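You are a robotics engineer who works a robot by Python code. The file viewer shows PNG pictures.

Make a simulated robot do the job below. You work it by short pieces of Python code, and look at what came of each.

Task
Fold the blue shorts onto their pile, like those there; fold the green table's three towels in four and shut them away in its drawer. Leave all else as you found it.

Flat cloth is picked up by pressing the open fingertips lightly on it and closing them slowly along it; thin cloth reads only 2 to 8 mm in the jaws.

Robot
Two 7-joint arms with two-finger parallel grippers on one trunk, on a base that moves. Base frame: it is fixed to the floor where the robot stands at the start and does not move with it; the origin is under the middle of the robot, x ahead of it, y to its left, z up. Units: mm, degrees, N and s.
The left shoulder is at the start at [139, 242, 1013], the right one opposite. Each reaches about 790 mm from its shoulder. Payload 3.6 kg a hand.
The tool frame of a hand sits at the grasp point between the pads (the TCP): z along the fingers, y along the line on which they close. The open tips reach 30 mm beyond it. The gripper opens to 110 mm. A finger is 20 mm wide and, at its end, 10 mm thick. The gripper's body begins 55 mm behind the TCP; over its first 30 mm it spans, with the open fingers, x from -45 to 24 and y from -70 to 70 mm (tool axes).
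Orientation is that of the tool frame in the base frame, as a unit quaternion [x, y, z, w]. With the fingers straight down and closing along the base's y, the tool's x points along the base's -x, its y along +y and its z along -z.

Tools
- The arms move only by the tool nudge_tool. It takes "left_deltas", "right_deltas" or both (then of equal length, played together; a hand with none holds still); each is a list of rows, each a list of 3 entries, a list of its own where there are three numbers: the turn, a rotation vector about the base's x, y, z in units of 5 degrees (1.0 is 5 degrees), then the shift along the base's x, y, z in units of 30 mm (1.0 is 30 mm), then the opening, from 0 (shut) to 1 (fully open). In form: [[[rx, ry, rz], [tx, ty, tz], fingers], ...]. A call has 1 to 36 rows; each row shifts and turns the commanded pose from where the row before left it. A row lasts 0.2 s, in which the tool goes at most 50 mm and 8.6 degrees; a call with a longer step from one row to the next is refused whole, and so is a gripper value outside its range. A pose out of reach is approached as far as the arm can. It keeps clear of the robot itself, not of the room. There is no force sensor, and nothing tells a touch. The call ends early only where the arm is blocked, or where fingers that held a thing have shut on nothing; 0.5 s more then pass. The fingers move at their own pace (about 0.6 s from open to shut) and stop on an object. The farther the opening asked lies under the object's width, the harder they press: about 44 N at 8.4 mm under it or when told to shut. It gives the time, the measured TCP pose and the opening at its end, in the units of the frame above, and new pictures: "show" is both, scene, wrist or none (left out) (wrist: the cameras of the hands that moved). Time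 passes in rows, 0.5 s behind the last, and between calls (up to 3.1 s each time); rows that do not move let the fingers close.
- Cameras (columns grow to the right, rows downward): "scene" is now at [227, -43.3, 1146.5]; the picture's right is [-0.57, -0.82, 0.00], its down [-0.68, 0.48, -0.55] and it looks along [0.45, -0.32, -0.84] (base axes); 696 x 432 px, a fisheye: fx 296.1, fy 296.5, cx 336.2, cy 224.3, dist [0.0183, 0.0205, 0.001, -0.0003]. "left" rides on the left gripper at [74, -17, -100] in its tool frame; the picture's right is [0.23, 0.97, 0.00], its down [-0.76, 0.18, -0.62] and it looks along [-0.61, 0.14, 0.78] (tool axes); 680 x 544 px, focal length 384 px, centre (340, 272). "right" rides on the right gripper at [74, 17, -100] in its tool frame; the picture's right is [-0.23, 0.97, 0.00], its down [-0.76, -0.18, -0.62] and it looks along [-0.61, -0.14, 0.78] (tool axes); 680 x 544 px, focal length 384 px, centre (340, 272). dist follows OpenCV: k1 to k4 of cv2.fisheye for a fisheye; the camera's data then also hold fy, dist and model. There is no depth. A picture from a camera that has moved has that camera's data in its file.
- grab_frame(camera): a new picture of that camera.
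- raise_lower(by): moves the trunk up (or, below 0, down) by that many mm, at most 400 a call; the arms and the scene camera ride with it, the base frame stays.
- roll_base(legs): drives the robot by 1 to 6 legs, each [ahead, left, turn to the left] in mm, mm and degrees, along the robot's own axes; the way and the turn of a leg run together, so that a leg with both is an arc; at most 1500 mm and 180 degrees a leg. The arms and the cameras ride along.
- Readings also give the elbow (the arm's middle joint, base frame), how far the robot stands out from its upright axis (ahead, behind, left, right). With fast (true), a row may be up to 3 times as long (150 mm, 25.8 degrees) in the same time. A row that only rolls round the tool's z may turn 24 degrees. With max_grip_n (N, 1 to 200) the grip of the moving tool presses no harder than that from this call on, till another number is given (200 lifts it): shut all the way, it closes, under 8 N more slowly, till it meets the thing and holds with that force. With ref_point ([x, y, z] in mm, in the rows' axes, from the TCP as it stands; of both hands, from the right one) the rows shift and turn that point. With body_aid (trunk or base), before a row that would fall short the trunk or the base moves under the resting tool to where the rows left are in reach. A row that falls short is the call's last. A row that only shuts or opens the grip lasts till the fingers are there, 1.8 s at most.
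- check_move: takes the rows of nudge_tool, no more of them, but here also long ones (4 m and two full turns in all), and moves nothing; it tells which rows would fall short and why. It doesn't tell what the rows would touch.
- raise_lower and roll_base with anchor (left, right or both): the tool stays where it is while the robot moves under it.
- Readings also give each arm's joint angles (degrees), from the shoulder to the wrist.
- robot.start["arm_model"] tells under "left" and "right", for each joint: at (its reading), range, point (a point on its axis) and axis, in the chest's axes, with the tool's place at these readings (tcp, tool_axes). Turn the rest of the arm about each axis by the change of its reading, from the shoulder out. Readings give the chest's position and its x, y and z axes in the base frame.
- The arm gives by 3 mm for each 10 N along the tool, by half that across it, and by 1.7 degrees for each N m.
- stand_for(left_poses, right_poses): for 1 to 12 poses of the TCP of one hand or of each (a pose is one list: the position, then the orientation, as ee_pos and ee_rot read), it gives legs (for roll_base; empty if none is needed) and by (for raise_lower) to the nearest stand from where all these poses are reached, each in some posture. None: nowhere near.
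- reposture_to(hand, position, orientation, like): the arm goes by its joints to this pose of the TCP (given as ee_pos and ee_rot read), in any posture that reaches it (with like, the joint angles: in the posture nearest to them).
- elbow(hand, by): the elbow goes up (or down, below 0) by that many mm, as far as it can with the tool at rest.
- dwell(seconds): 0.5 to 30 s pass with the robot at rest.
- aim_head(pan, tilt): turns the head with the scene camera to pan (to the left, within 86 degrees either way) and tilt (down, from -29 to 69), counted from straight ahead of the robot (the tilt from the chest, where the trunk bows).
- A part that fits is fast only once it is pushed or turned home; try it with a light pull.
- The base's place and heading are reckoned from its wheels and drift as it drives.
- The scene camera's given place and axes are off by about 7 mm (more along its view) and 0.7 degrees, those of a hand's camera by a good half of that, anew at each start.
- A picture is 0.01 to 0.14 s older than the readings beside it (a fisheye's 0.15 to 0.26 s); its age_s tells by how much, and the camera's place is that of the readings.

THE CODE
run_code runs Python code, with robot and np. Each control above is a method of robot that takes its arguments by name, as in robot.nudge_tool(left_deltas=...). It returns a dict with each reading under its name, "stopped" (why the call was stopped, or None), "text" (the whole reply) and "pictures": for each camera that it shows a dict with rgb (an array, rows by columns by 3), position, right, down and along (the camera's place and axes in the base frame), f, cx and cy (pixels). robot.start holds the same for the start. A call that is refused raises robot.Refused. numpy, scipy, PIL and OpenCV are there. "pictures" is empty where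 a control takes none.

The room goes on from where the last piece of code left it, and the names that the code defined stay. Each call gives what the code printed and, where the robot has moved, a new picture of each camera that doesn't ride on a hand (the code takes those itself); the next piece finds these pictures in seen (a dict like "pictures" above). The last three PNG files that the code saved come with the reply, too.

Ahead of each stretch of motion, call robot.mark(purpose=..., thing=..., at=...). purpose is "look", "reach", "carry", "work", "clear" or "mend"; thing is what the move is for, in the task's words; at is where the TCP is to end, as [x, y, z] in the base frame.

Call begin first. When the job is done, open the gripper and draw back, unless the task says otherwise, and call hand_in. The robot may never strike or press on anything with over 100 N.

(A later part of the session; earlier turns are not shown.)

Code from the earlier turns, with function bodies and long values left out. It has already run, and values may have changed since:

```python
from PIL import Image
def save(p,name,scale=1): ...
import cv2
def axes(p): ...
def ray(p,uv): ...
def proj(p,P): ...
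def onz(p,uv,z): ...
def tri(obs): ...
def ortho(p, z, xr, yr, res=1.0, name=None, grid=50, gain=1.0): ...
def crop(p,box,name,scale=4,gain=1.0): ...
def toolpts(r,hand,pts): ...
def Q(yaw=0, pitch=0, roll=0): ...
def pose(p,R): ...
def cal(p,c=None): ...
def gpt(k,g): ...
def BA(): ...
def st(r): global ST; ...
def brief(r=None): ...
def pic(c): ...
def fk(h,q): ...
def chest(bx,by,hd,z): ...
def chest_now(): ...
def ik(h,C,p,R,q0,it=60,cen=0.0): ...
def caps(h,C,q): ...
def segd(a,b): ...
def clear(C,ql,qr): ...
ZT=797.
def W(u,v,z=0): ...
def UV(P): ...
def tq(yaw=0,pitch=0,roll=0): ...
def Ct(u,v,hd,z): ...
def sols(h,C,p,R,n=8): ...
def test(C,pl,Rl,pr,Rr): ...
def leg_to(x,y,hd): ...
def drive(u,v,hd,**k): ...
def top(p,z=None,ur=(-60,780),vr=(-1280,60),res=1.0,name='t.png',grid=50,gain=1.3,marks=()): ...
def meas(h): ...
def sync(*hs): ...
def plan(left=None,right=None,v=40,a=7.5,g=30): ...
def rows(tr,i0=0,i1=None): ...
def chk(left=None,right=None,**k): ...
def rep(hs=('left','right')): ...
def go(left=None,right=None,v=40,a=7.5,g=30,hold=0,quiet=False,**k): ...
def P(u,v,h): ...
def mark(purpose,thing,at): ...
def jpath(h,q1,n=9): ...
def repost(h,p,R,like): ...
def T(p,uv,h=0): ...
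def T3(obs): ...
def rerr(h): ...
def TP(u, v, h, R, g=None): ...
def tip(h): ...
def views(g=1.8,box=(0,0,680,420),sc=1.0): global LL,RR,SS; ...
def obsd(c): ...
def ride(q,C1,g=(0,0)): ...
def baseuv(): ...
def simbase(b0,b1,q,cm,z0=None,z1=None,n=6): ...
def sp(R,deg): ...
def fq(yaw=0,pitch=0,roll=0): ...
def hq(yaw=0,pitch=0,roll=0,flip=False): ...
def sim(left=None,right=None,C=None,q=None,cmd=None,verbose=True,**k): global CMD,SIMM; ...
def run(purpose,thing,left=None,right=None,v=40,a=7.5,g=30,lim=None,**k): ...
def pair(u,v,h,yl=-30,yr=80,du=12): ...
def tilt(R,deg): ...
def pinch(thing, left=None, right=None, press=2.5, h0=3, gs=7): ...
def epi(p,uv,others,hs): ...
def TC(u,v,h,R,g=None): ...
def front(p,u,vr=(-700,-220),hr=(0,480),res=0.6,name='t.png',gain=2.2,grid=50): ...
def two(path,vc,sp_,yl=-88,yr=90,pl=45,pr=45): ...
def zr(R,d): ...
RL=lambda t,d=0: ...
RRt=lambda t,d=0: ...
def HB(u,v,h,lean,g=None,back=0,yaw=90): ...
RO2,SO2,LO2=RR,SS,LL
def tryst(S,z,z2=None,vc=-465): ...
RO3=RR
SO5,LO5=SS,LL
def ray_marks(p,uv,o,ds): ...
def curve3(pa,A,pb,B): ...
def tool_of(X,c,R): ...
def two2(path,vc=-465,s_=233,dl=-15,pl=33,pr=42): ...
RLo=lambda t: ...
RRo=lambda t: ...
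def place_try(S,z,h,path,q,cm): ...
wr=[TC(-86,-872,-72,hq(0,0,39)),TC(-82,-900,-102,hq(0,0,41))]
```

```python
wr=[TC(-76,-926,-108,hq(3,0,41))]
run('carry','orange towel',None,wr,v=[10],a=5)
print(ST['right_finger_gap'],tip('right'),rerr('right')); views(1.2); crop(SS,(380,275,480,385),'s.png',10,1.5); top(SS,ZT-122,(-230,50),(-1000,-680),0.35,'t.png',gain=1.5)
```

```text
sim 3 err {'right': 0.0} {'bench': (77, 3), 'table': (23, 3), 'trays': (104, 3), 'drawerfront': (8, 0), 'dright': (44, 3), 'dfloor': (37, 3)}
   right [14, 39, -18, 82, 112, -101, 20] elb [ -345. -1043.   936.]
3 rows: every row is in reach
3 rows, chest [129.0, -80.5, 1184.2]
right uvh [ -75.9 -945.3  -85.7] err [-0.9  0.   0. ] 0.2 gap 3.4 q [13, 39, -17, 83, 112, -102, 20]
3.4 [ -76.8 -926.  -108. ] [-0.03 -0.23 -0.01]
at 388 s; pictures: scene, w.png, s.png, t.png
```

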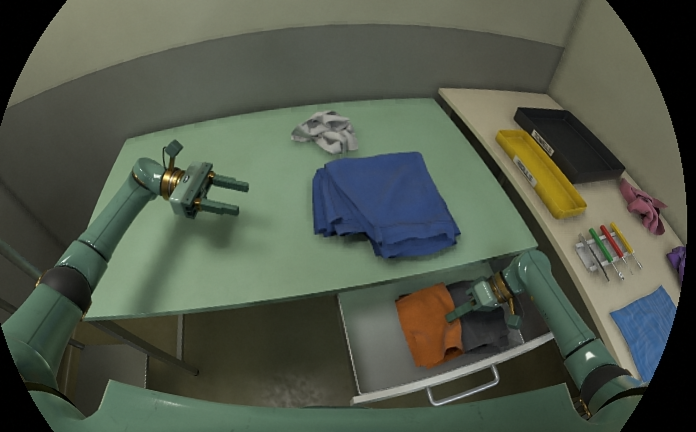

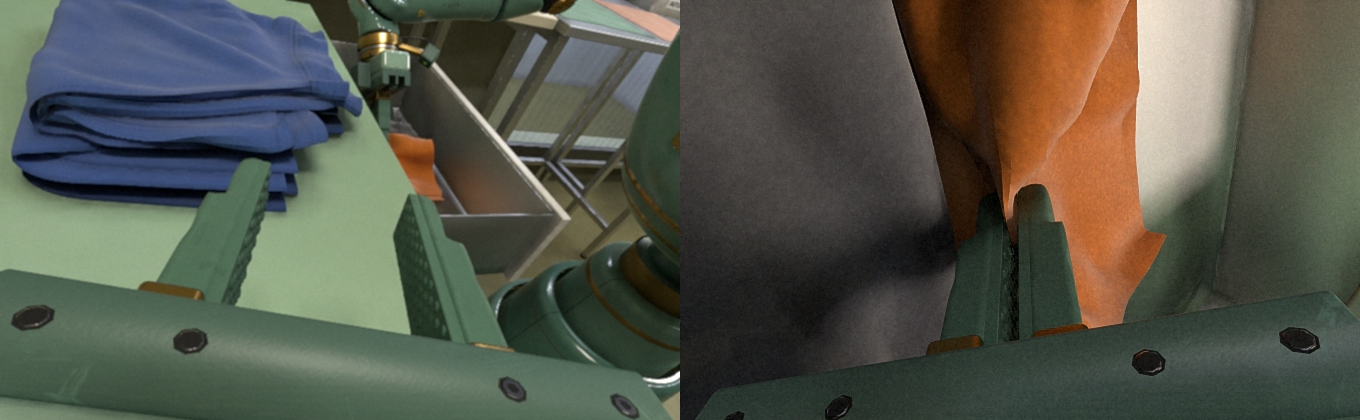

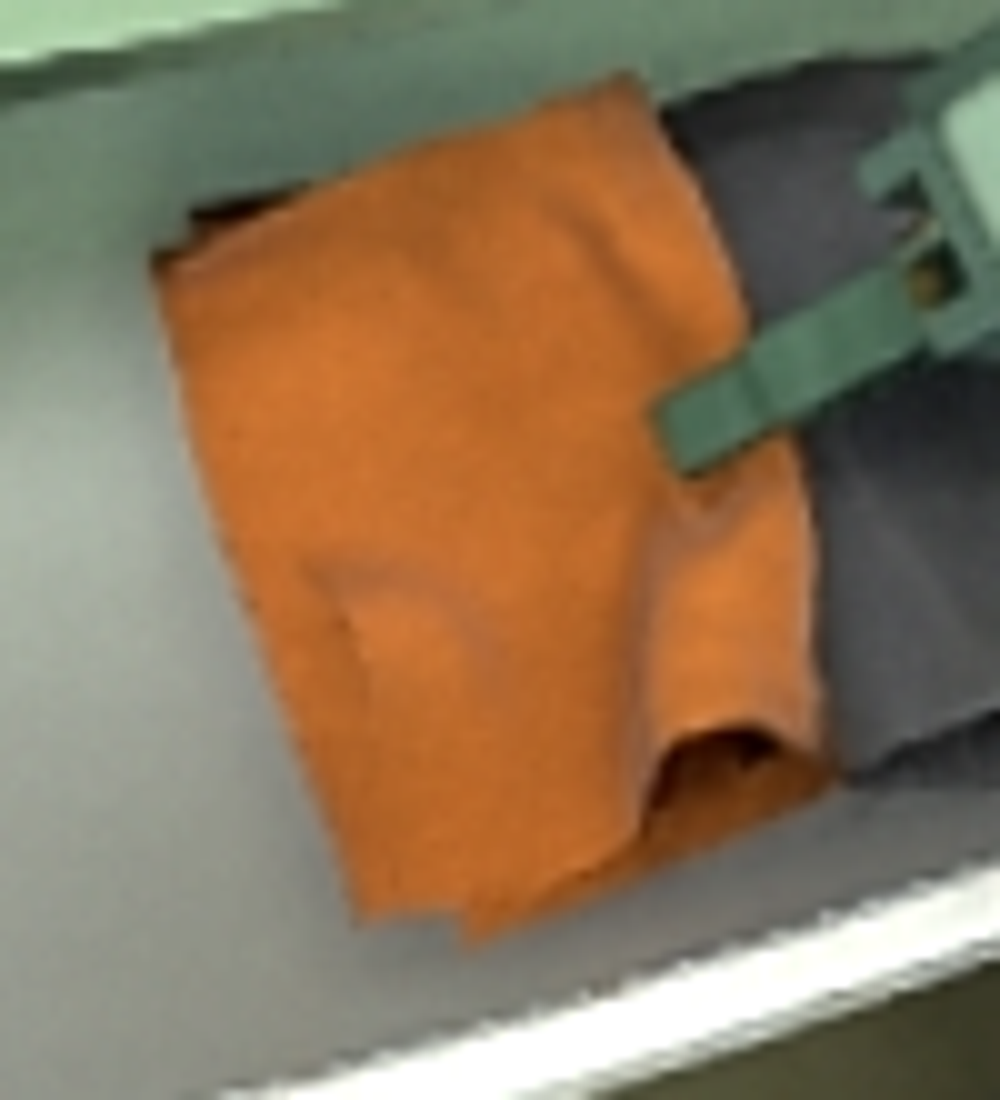

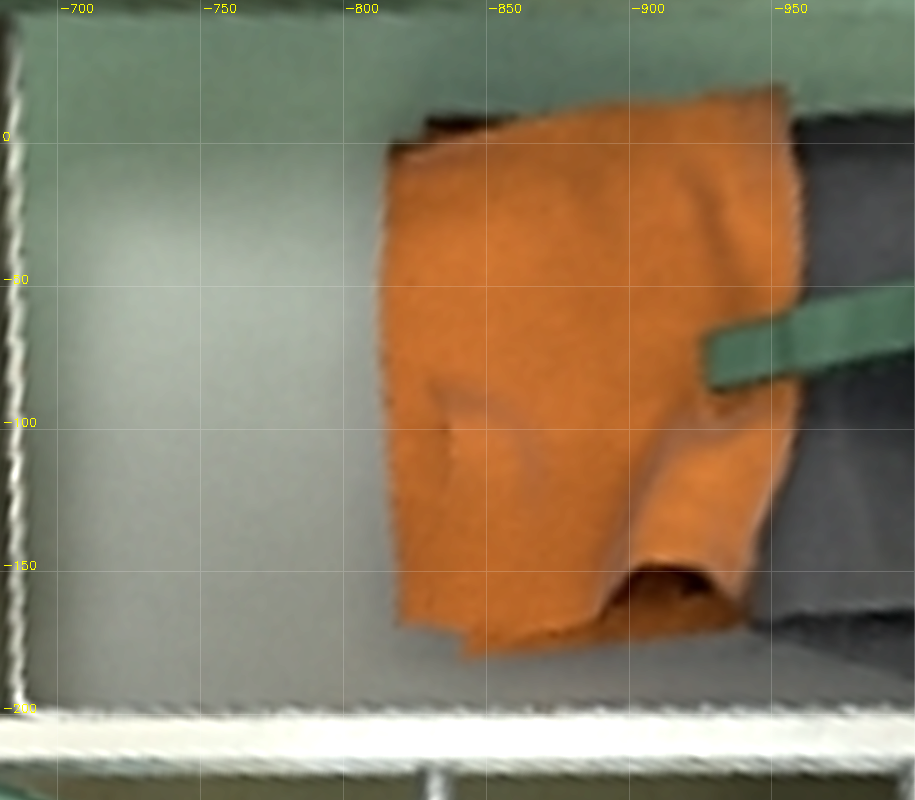

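```python
wr=[TC(-76,-925,-105,hq(3,0,41),20),TC(-78,-950,-66,hq(3,0,38),22),TC(-130,-900,20,hq(0,-14,12),24)]
run('clear','orange towel',None,wr,v=[10,16,30],g=[10,30,30])
views(1.2); crop(SS,(380,275,520,385),'s.png',8,1.5); top(RR,ZT-120,(-230,50),(-1130,-760),0.35,'t.png',gain=1.3)
```

```text
sim 10 err {'right': 0.0} {'bench': (69, 4), 'table': (23, 1), 'trays': (89, 5), 'drawerfront': (15, 0), 'dright': (39, 5), 'dfloor': (37, 0)}
   right [33, 58, -45, 123, 116, -119, 81] elb [ -312. -1114.  1023.]
10 rows: every row is in reach
10 rows, chest [129.1, -80.6, 1184.3]
right uvh [-123.1 -906.2   48.5] err [-0.3 -0.2  0.5] 0.5 gap 22.2 q [31, 56, -42, 124, 116, -122, 83]
at 391 s; pictures: scene, w.png, s.png, t.png
```

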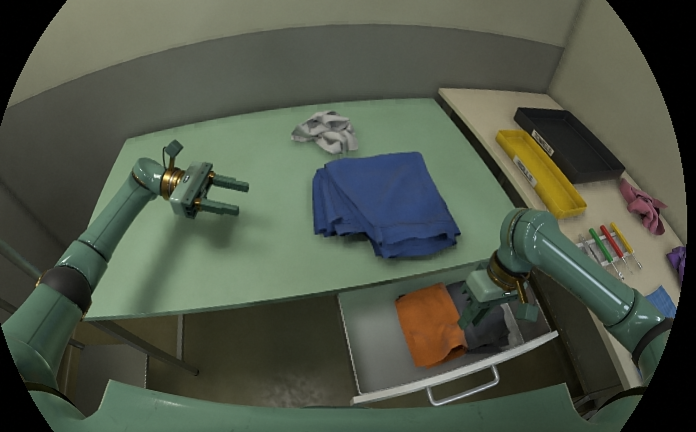

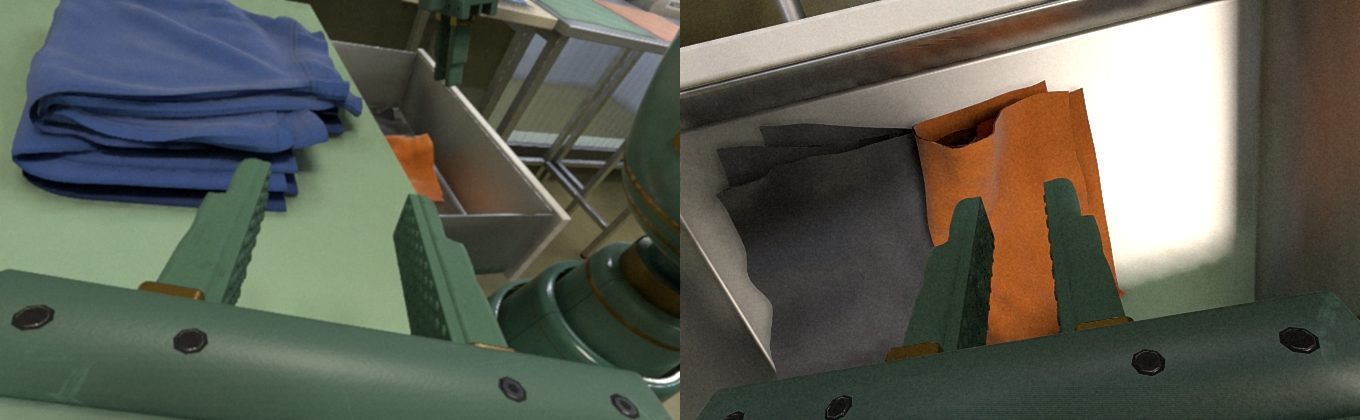

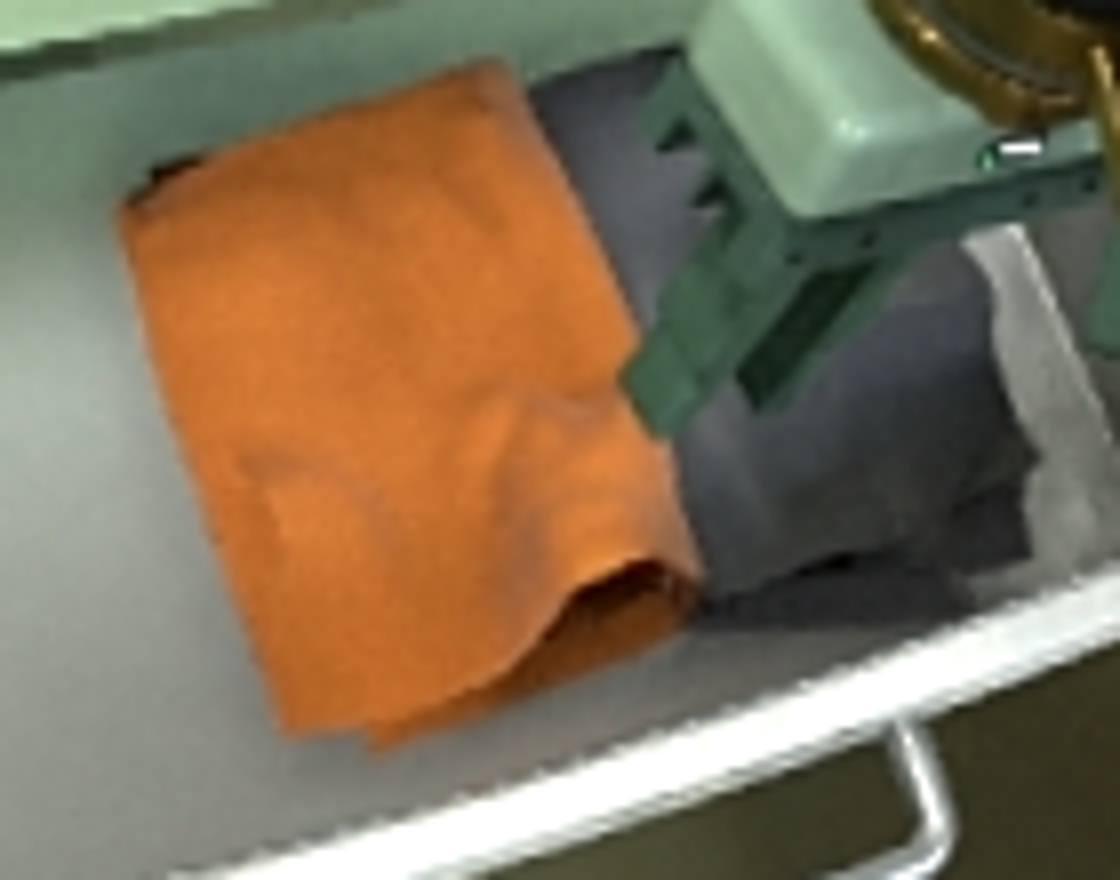

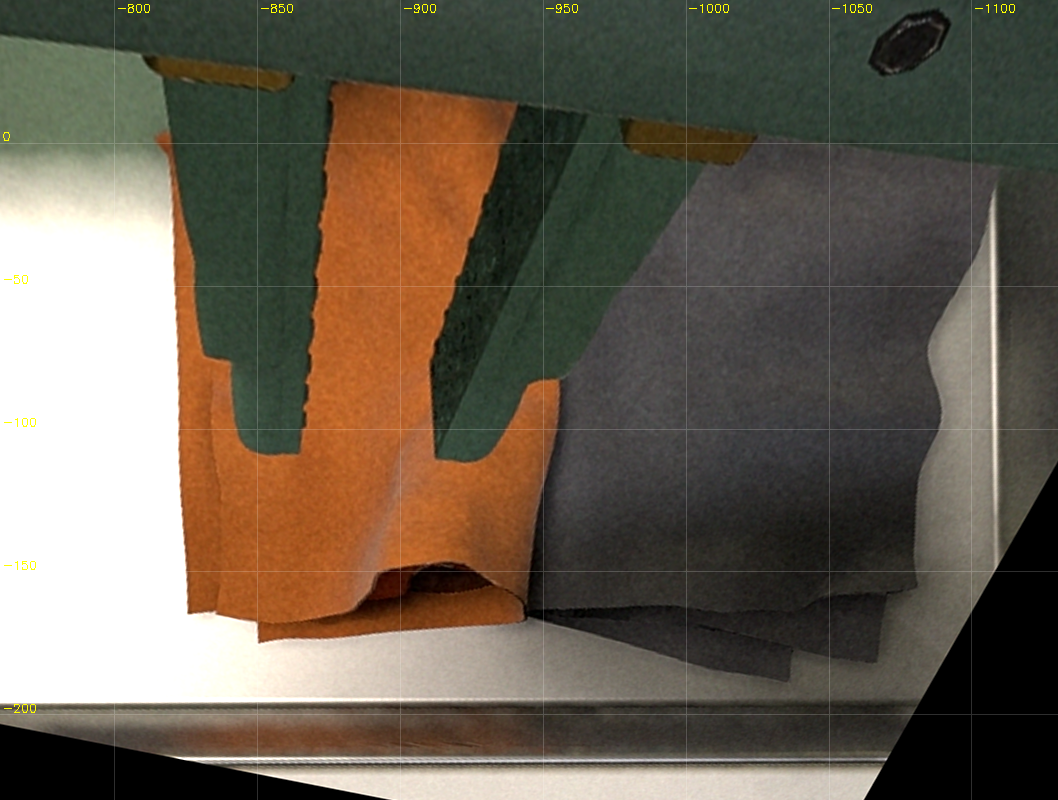

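```python
RD1=RR
a=np.mean([np.asarray(pic('right')['rgb']).astype(float) for i in range(4)],0)
def show(a,box,name,sc,gam=0.55):
    x=(np.clip(a[box[1]:box[3],box[0]:box[2]]/255,0,1)**gam*255).astype(np.uint8); Image.fromarray(cv2.resize(x,None,fx=sc,fy=sc,interpolation=cv2.INTER_CUBIC)).save(name)
show(a,(215,65,425,200),'c1.png',6); show(a,(20,100,260,260),'c2.png',5,0.5)
s=np.mean([np.asarray(pic('scene')['rgb']).astype(float) for i in range(4)],0); show(s,(405,315,520,380),'c3.png',10)
```

```text
at 391 s; pictures: c1.png, c2.png, c3.png
```

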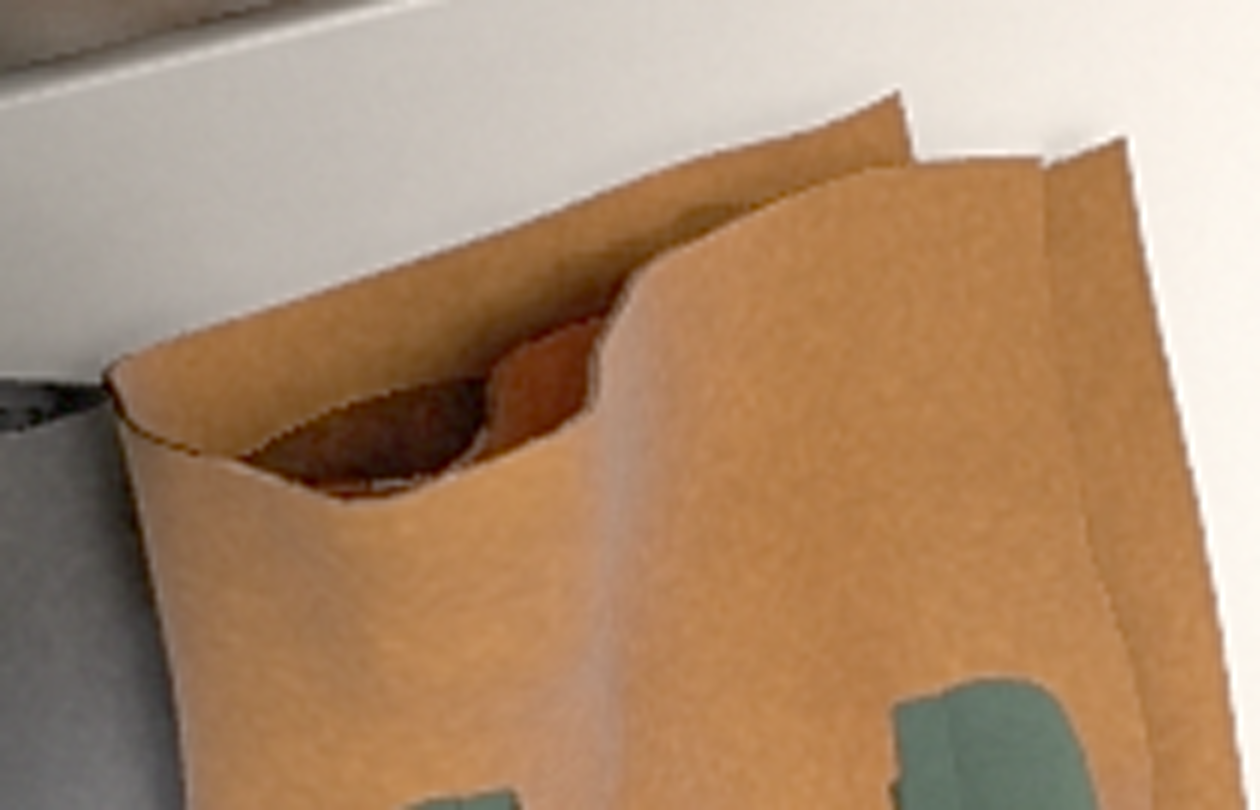

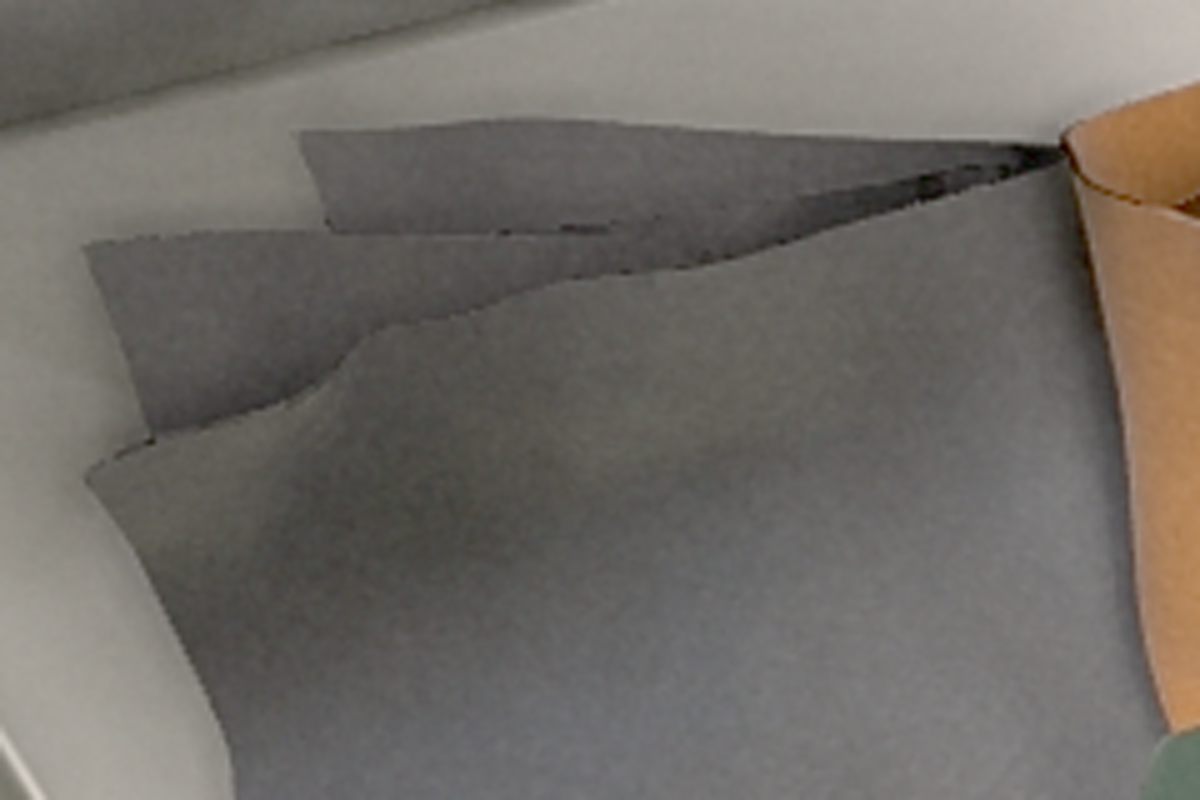

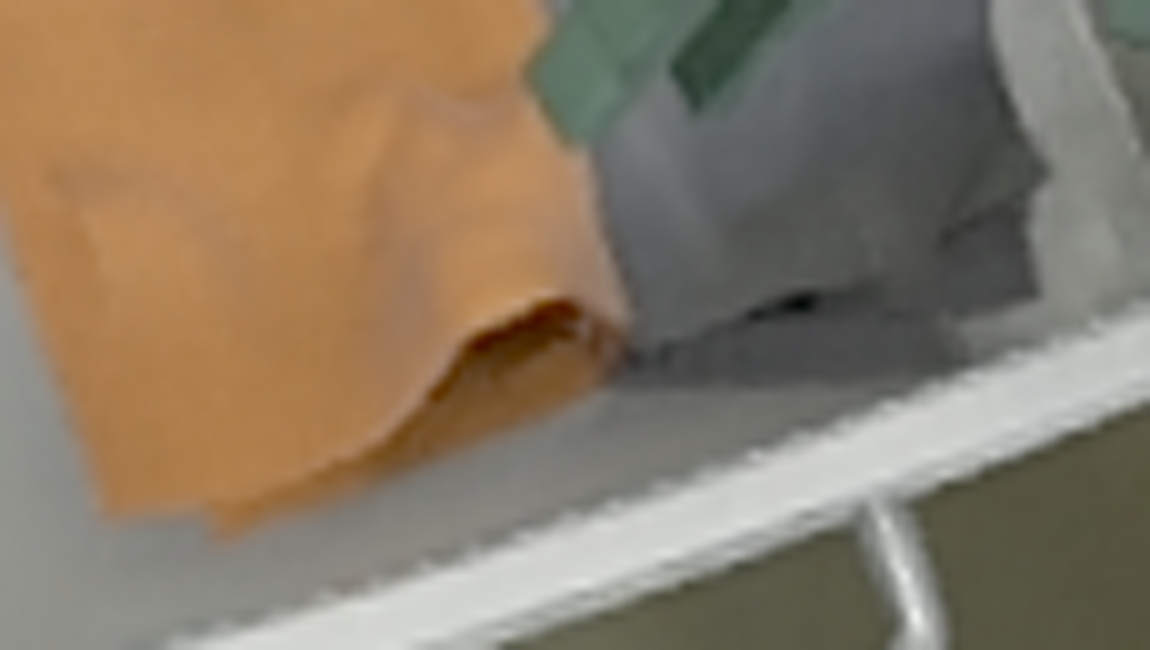

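```python
print(T3([(SS,(460,345)),(RR,(275,148))]),T3([(SS,(467.5,351)),(RR,(233,127))]),T3([(SS,(427,369.5)),(RR,(365,80))]),T3([(SS,(415,367)),(RR,(403,88))]))
print('grey',T3([(SS,(509.5,332.5)),(RR,(37,195))]),T3([(SS,(509,345)),(RR,(37,149))]),T3([(SS,(503,351.5)),(RR,(80,126))]))
def topw(p,name): return top(p,ZT+25,(370,640),(-870,-590),0.45,name,gain=1.0)
topw(RO2,'a.png'); topw(LO5,'b.png'); topw(LO2,'c.png'); topw(RO3,'d.png')
ims=[np.asarray(Image.open(n)) for n in('a.png','b.png','c.png','d.png')]
Image.fromarray(np.concatenate([np.concatenate(ims[:2],1),np.concatenate(ims[2:],1)],0)).save('t.png')
crop(RO3,(490,30,680,260),'c1.png',4.5,1.0); crop(LO2,(0,15,150,175),'c2.png',6,1.1)
```

```text
(array([-151.1, -919.5,  -83.5]), [1.2, 1.2]) (array([-167.4, -941.9, -103.2]), [0.7, 0.7]) (array([-176.9, -847. , -135.6]), [1.5, 1.5]) (array([-165.1, -821.2, -133.6]), [0.7, 0.7])
grey (array([ -154.8, -1090.6,  -136.6]), [0.3, 0.3]) (array([ -183.6, -1081.5,  -146.9]), [0.7, 0.7]) (array([ -192.5, -1039.9,  -123.5]), [4.4, 4.4])
at 391 s; pictures: t.png, c1.png, c2.png
```

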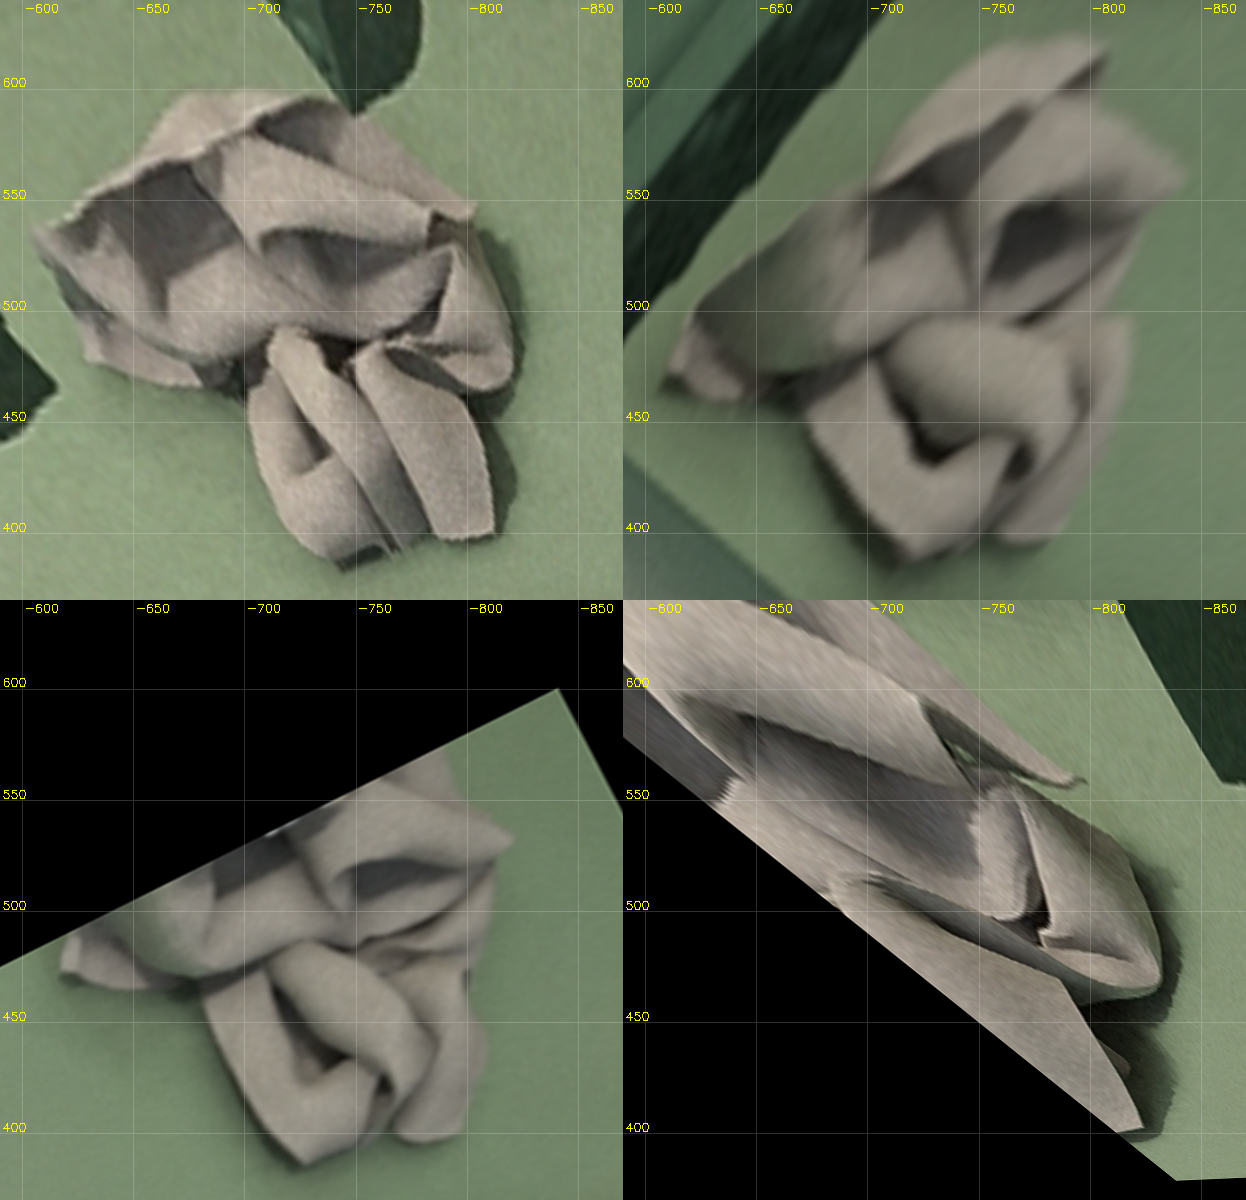

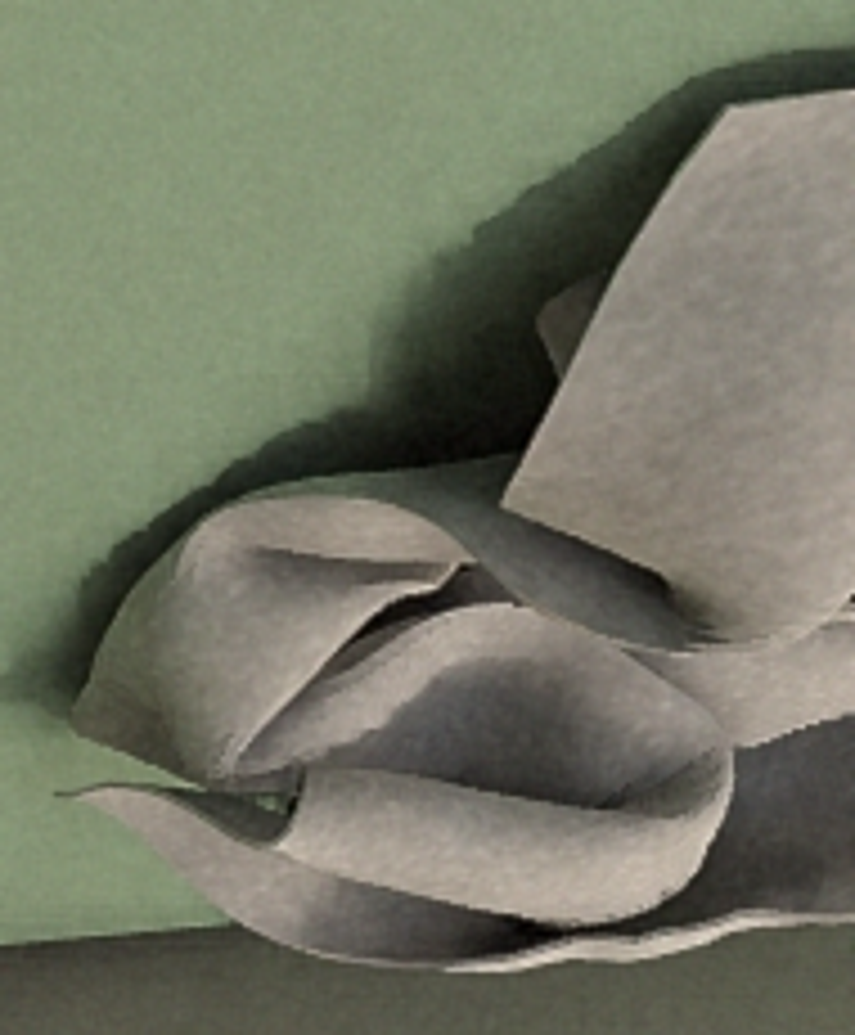

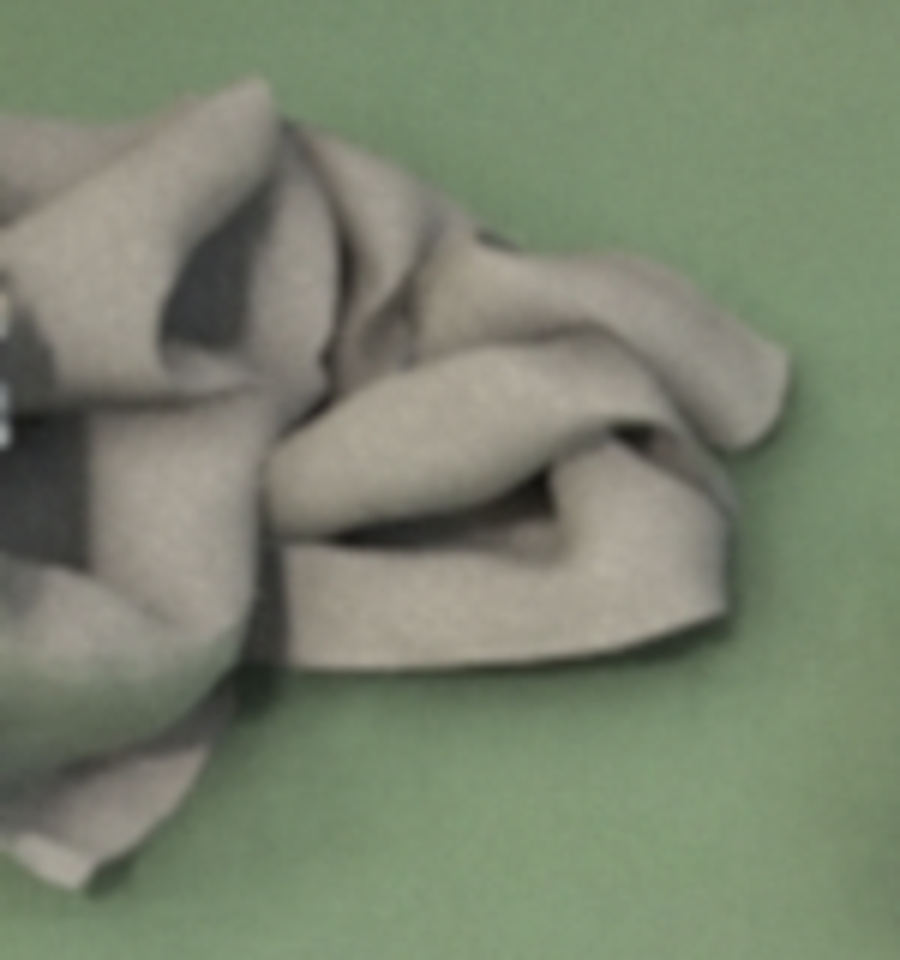

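```python
Rp=hq(90,-22)
run('reach','grey towel',None,[TC(-108,-1000,20,hq(45,-18,5),45),TP(-100,-1080,-45,Rp,70),TP(-100,-1080,-85,Rp,70)],v=[30,30,18],a=8)
views(1.2); a=np.mean([np.asarray(pic('right')['rgb']).astype(float) for i in range(3)],0); show(a,(0,0,680,400),'c1.png',2,0.6); top(RR,ZT-128,(-230,50),(-1130,-860),0.35,'t.png',gain=1.6,grid=20); print(tip('right'))
```

```text
sim 14 err {'right': 0.0} {'bench': (63, 14), 'table': (19, 14), 'trays': (88, 13), 'drawerfront': (22, 14), 'dright': (29, 12), 'dfloor': (66, 14)}
   right [33, 63, -62, 108, 66, -99, -21] elb [ -330. -1126.  1039.]
14 rows: every row is in reach
14 rows, chest [129.1, -80.6, 1184.5]
right uvh [  -99.4 -1068.5   -54.5] err [ 0.6  0.5 -0.4] 0.3 gap 70.2 q [14, 54, -35, 108, 62, -109, -28]
[  -99.5 -1079.6   -85.4]
at 394 s; pictures: scene, s.png, c1.png, t.png
```

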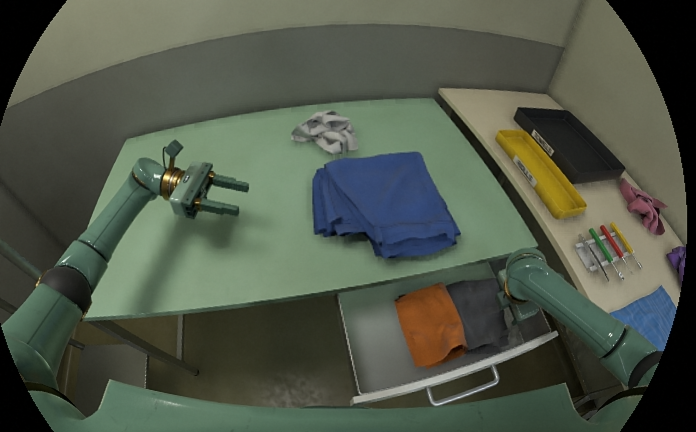

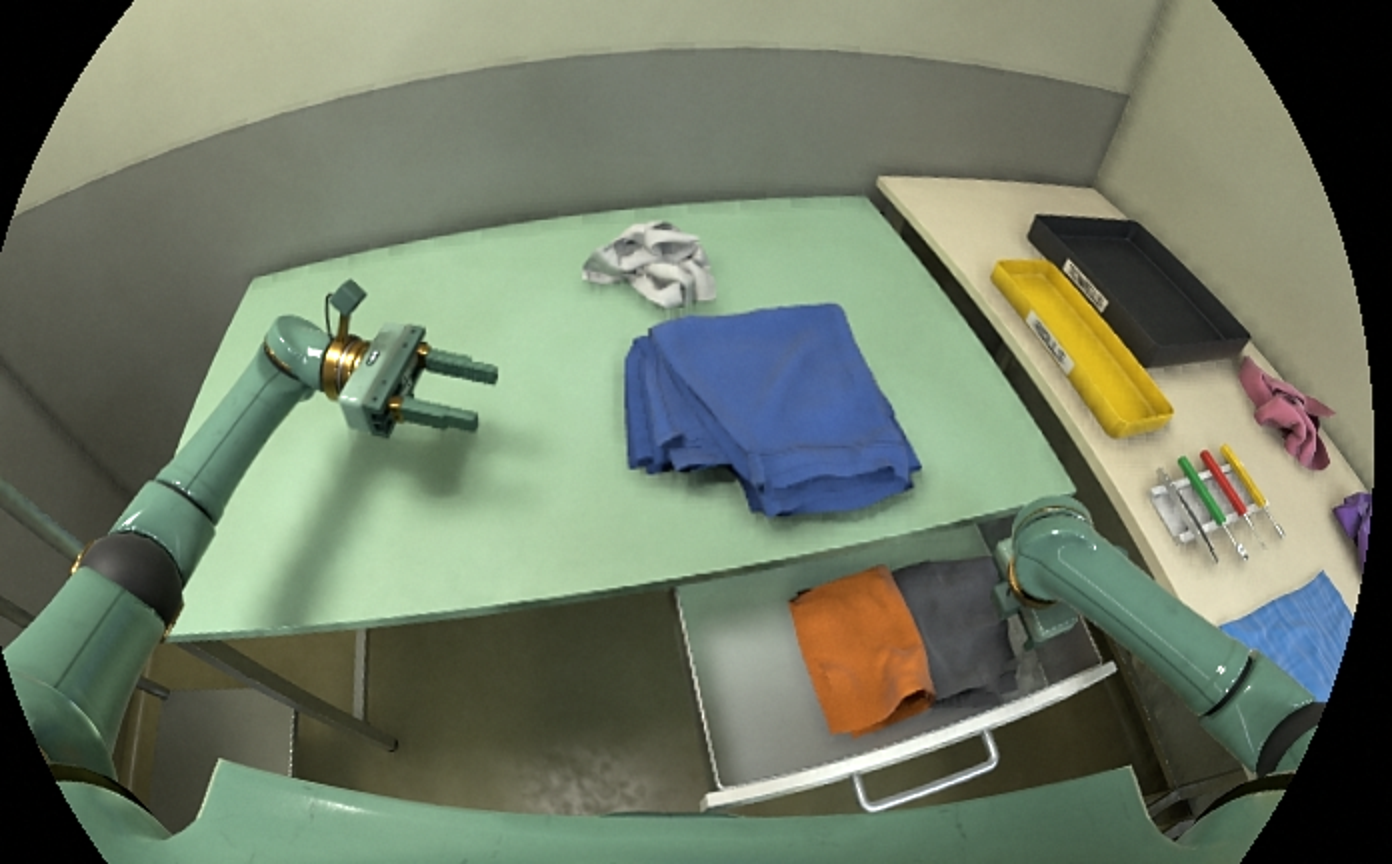

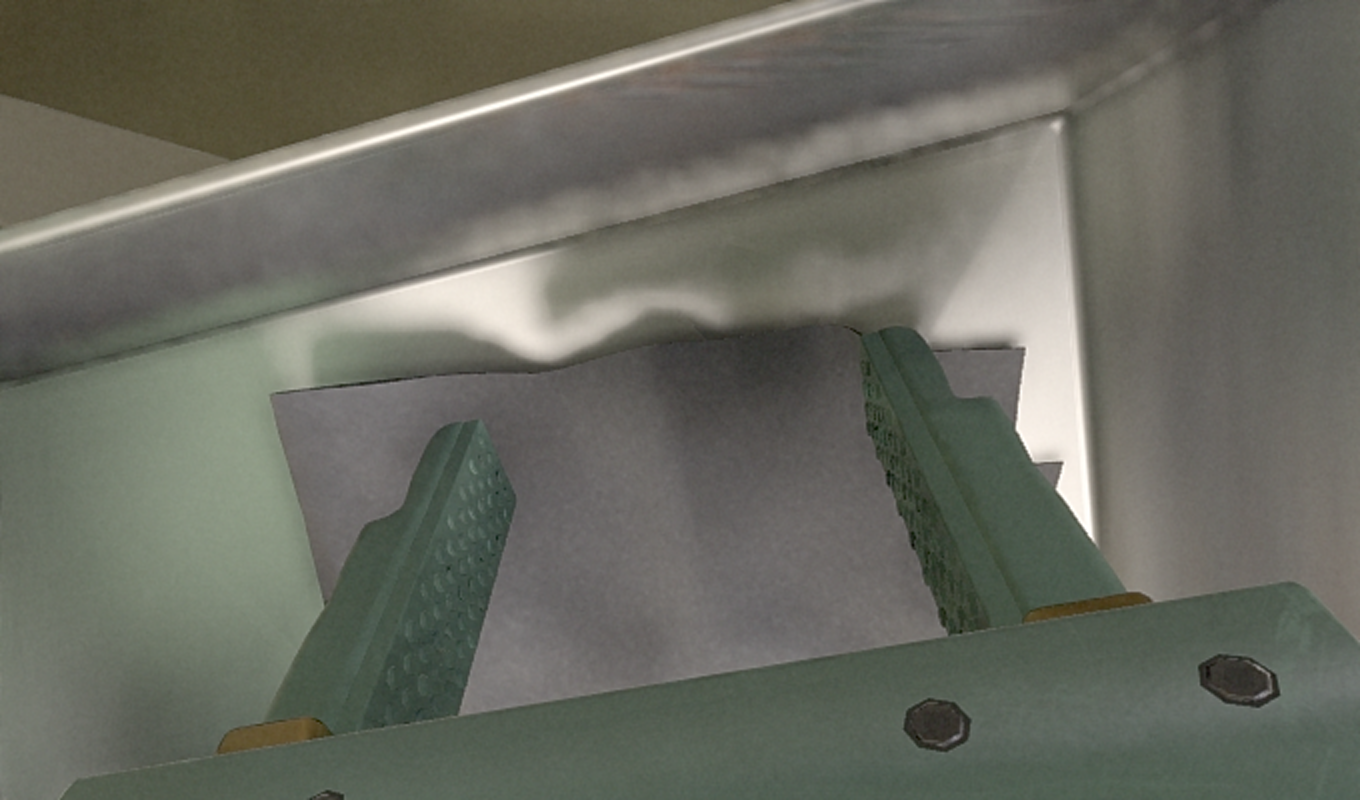

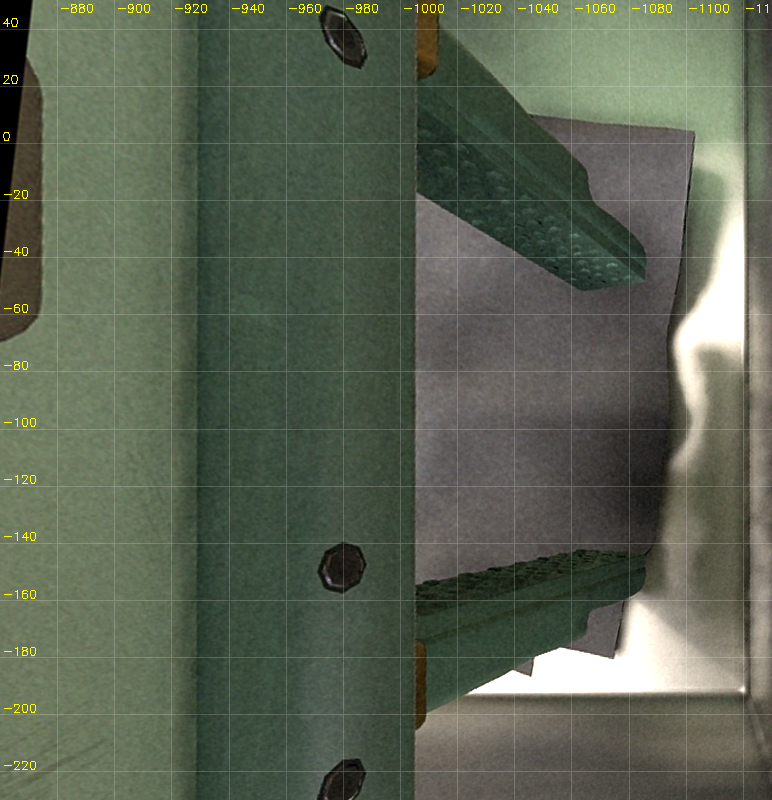

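```python
run('work','grey towel',None,[TP(-100,-1084,-118,Rp,70),TP(-100,-1084,-131,Rp,70)],v=[18,7])
t=tip('right'); print(t,rerr('right'))
hc=-131 if t[2]>-129.3 else -134
if hc!=-131: go(None,[TP(-100,-1084,hc,Rp,70)]); print(tip('right'))
run('work','grey towel',None,[TP(-107,-1056,hc,Rp,70)],v=7,lim={'drawerfront':-5})
print(tip('right'),rerr('right'))
views(1.2); a=np.mean([np.asarray(pic('right')['rgb']).astype(float) for i in range(3)],0); show(a,(0,0,680,400),'c1.png',2,0.6); top(RR,ZT-128,(-230,50),(-1130,-860),0.35,'t.png',gain=1.6,grid=20); crop(SS,(380,265,540,385),'s.png',7,1.6)
```

```text
sim 4 err {'right': 0.0} {'bench': (57, 2), 'table': (19, 4), 'trays': (84, 2), 'drawerfront': (14, 2), 'dright': (19, 4), 'dfloor': (20, 4)}
   right [15, 51, -39, 100, 55, -99, -33] elb [ -358. -1084.   976.]
4 rows: every row is in reach
4 rows, chest [129.1, -80.6, 1184.5]
right uvh [  -99.2 -1072.8   -99.5] err [0.8 0.1 0.6] 0.2 gap 70.2 q [14, 51, -38, 100, 55, -100, -33]
[  -99.3 -1083.9  -130.4] [ 0.05  0.13 -0.16]
1 rows, chest [128.8, -80.3, 1184.5]
right uvh [  -99.7 -1073.   -101.8] err [ 0.3 -0.   1.3] 0.2 gap 70.2 q [14, 50, -38, 99, 54, -99, -34]
[  -99.8 -1084.1  -132.7]
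sim 5 err {'right': 0.0} {'bench': (57, 0), 'table': (19, 0), 'trays': (84, 0), 'drawerfront': (7, 5), 'dright': (16, 0), 'dfloor': (17, 5)}
   right [14, 49, -40, 103, 54, -103, -28] elb [ -360. -1076.   967.]
5 rows: every row is in reach
5 rows, chest [128.9, -80.4, 1184.5]
right uvh [ -106.3 -1045.1  -102.1] err [ 0.7 -0.2  1. ] 0.2 gap 70.2 q [13, 49, -39, 103, 54, -104, -28]
[ -106.3 -1056.2  -133. ] [-0.05  0.04 -0.22]
at 397 s; pictures: scene, c1.png, t.png, s.png
```

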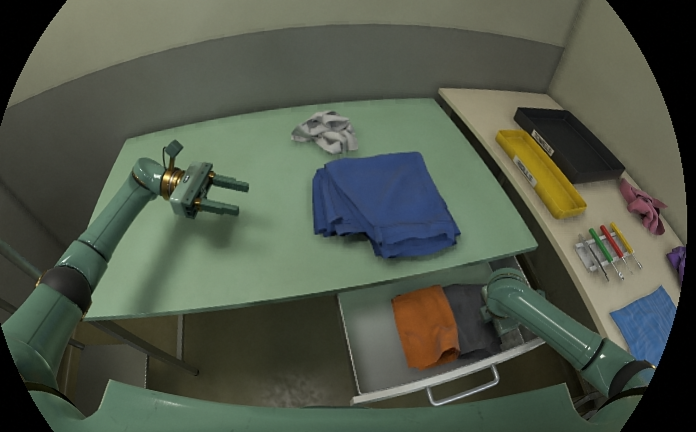

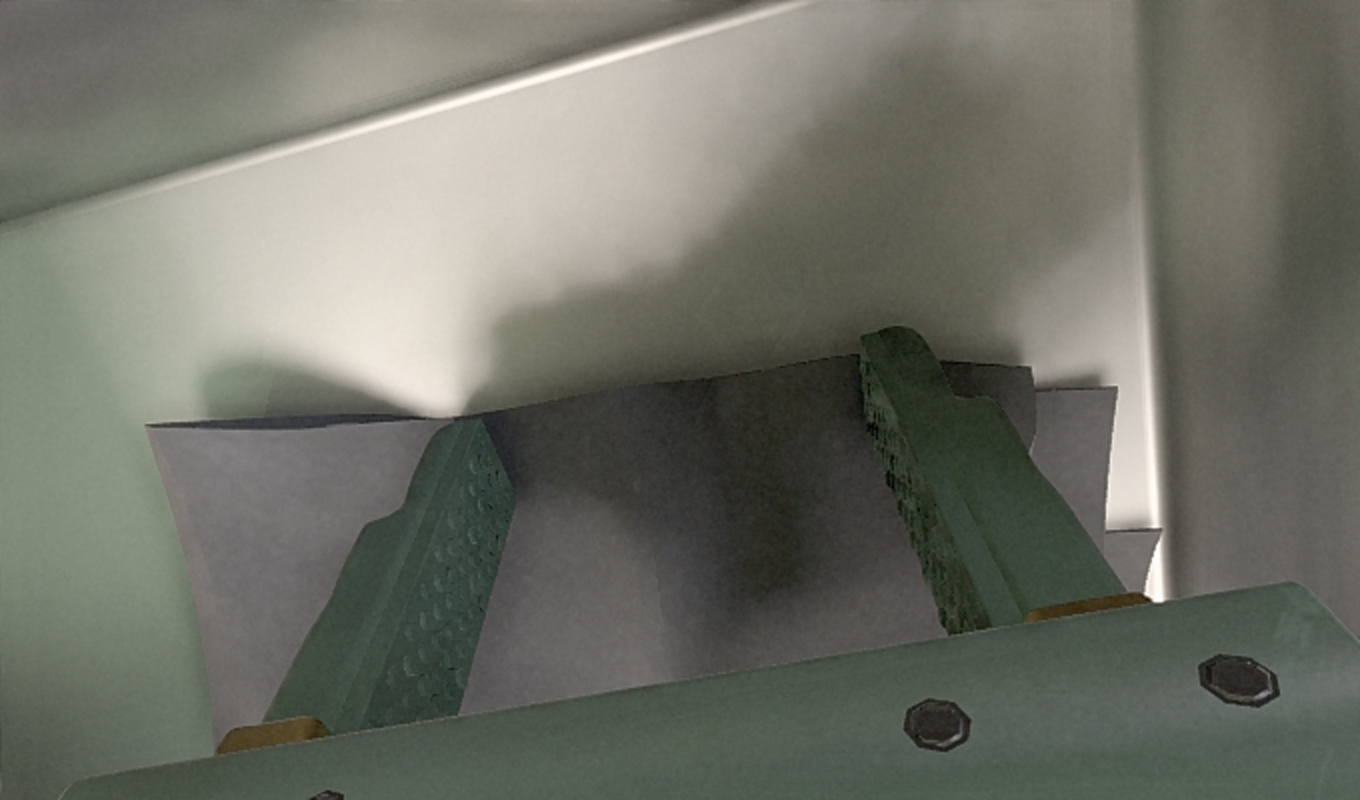

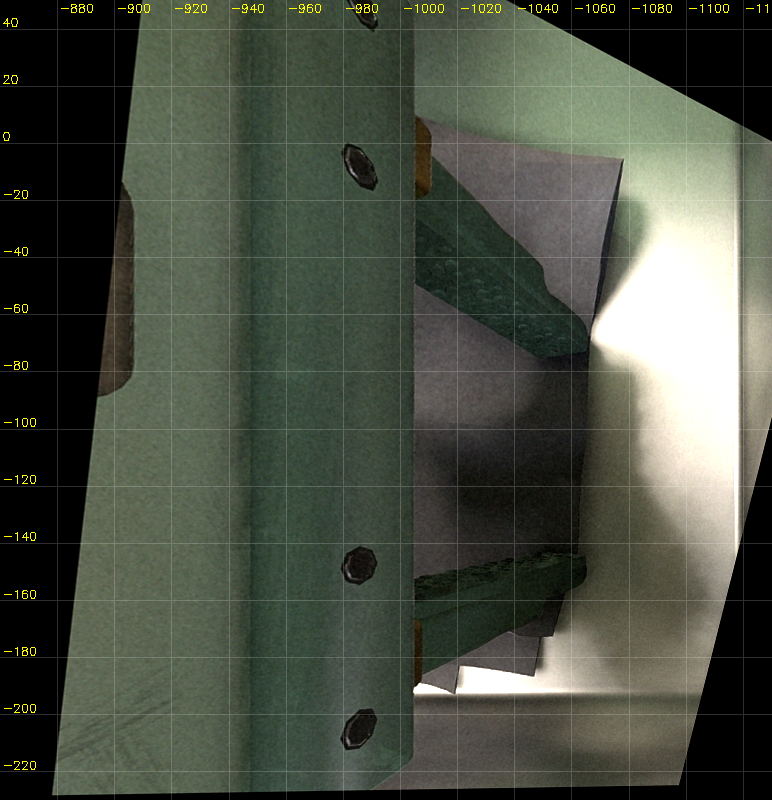

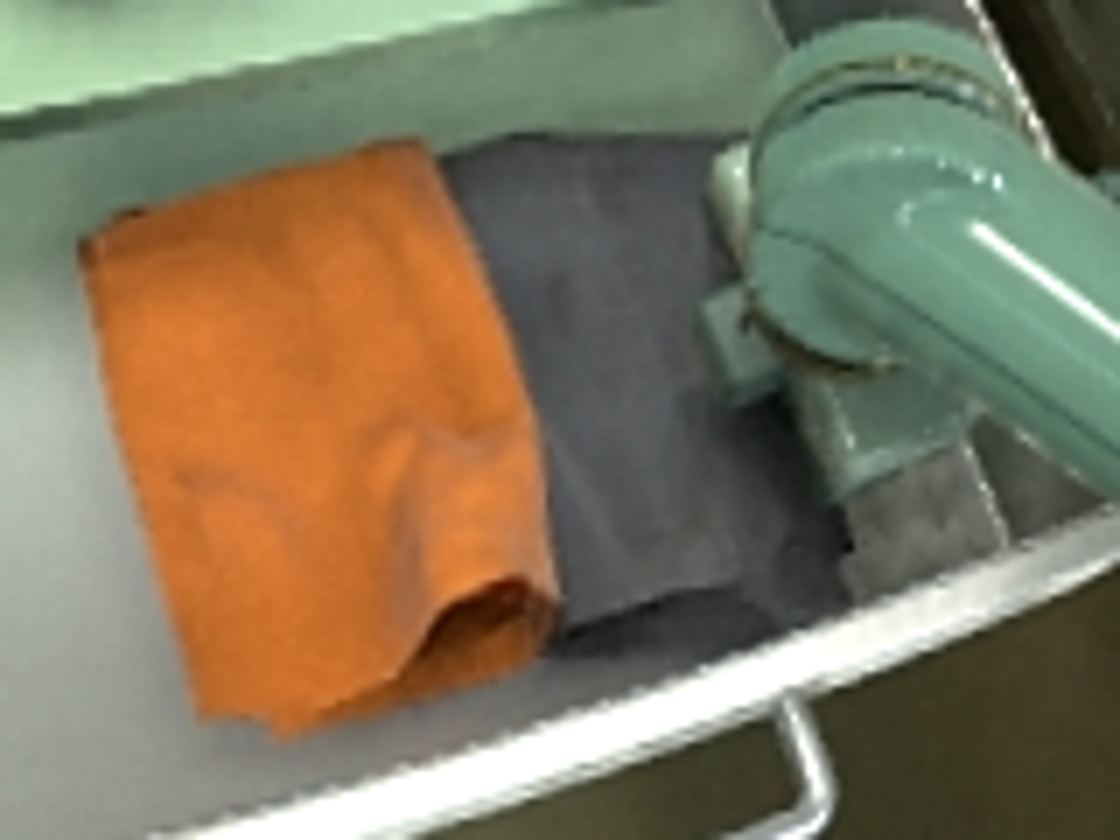

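```python
Rp2=hq(89,-26)
run('work','grey towel',None,[TP(-96,-1097,-133.5,Rp2,70)],v=10,lim={'drawerfront':-5,'dright':5})
Rq=hq(90,-8)
run('reach','orange towel',None,[TP(-96,-1092,-95,Rp2,70),TP(-100,-1000,-55,hq(90,-15),70),TP(-102,-865,-70,Rq,70)],v=[18,30,30],lim={'dright':5})
views(1.2); a=np.mean([np.asarray(pic('right')['rgb']).astype(float) for i in range(3)],0); show(a,(0,0,680,400),'c1.png',2,0.6); top(SS,ZT-122,(-230,50),(-1140,-680),0.45,'t.png',gain=1.6,grid=50); crop(SS,(380,265,540,385),'s.png',7,1.6)
```

```text
sim 5 err {'right': 0.0} {'bench': (55, 5), 'table': (14, 5), 'trays': (82, 5), 'drawerfront': (7, 0), 'dright': (13, 5), 'dfloor': (17, 0)}
   right [16, 50, -40, 97, 51, -101, -31] elb [ -352. -1080.   971.]
5 rows: every row is in reach
5 rows, chest [128.9, -80.4, 1184.5]
right uvh [  -95.4 -1084.5  -101.8] err [ 0.4 -0.4  1.1] 0.3 gap 70.2 q [16, 50, -39, 98, 51, -101, -32]
sim 10 err {'right': 0.0} {'bench': (55, 0), 'table': (14, 0), 'trays': (82, 0), 'drawerfront': (19, 1), 'dright': (13, 0), 'dfloor': (18, 0)}
   right [25, 39, -54, 120, 76, -127, 3] elb [ -305. -1041.   941.]
10 rows: every row is in reach
10 rows, chest [128.8, -80.5, 1185.2]
right uvh [-101.4 -861.3  -38.6] err [ 0.6 -0.5  0.9] 0.1 gap 70.2 q [18, 34, -45, 120, 75, -133, 0]
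at 401 s; pictures: scene, c1.png, t.png, s.png
```

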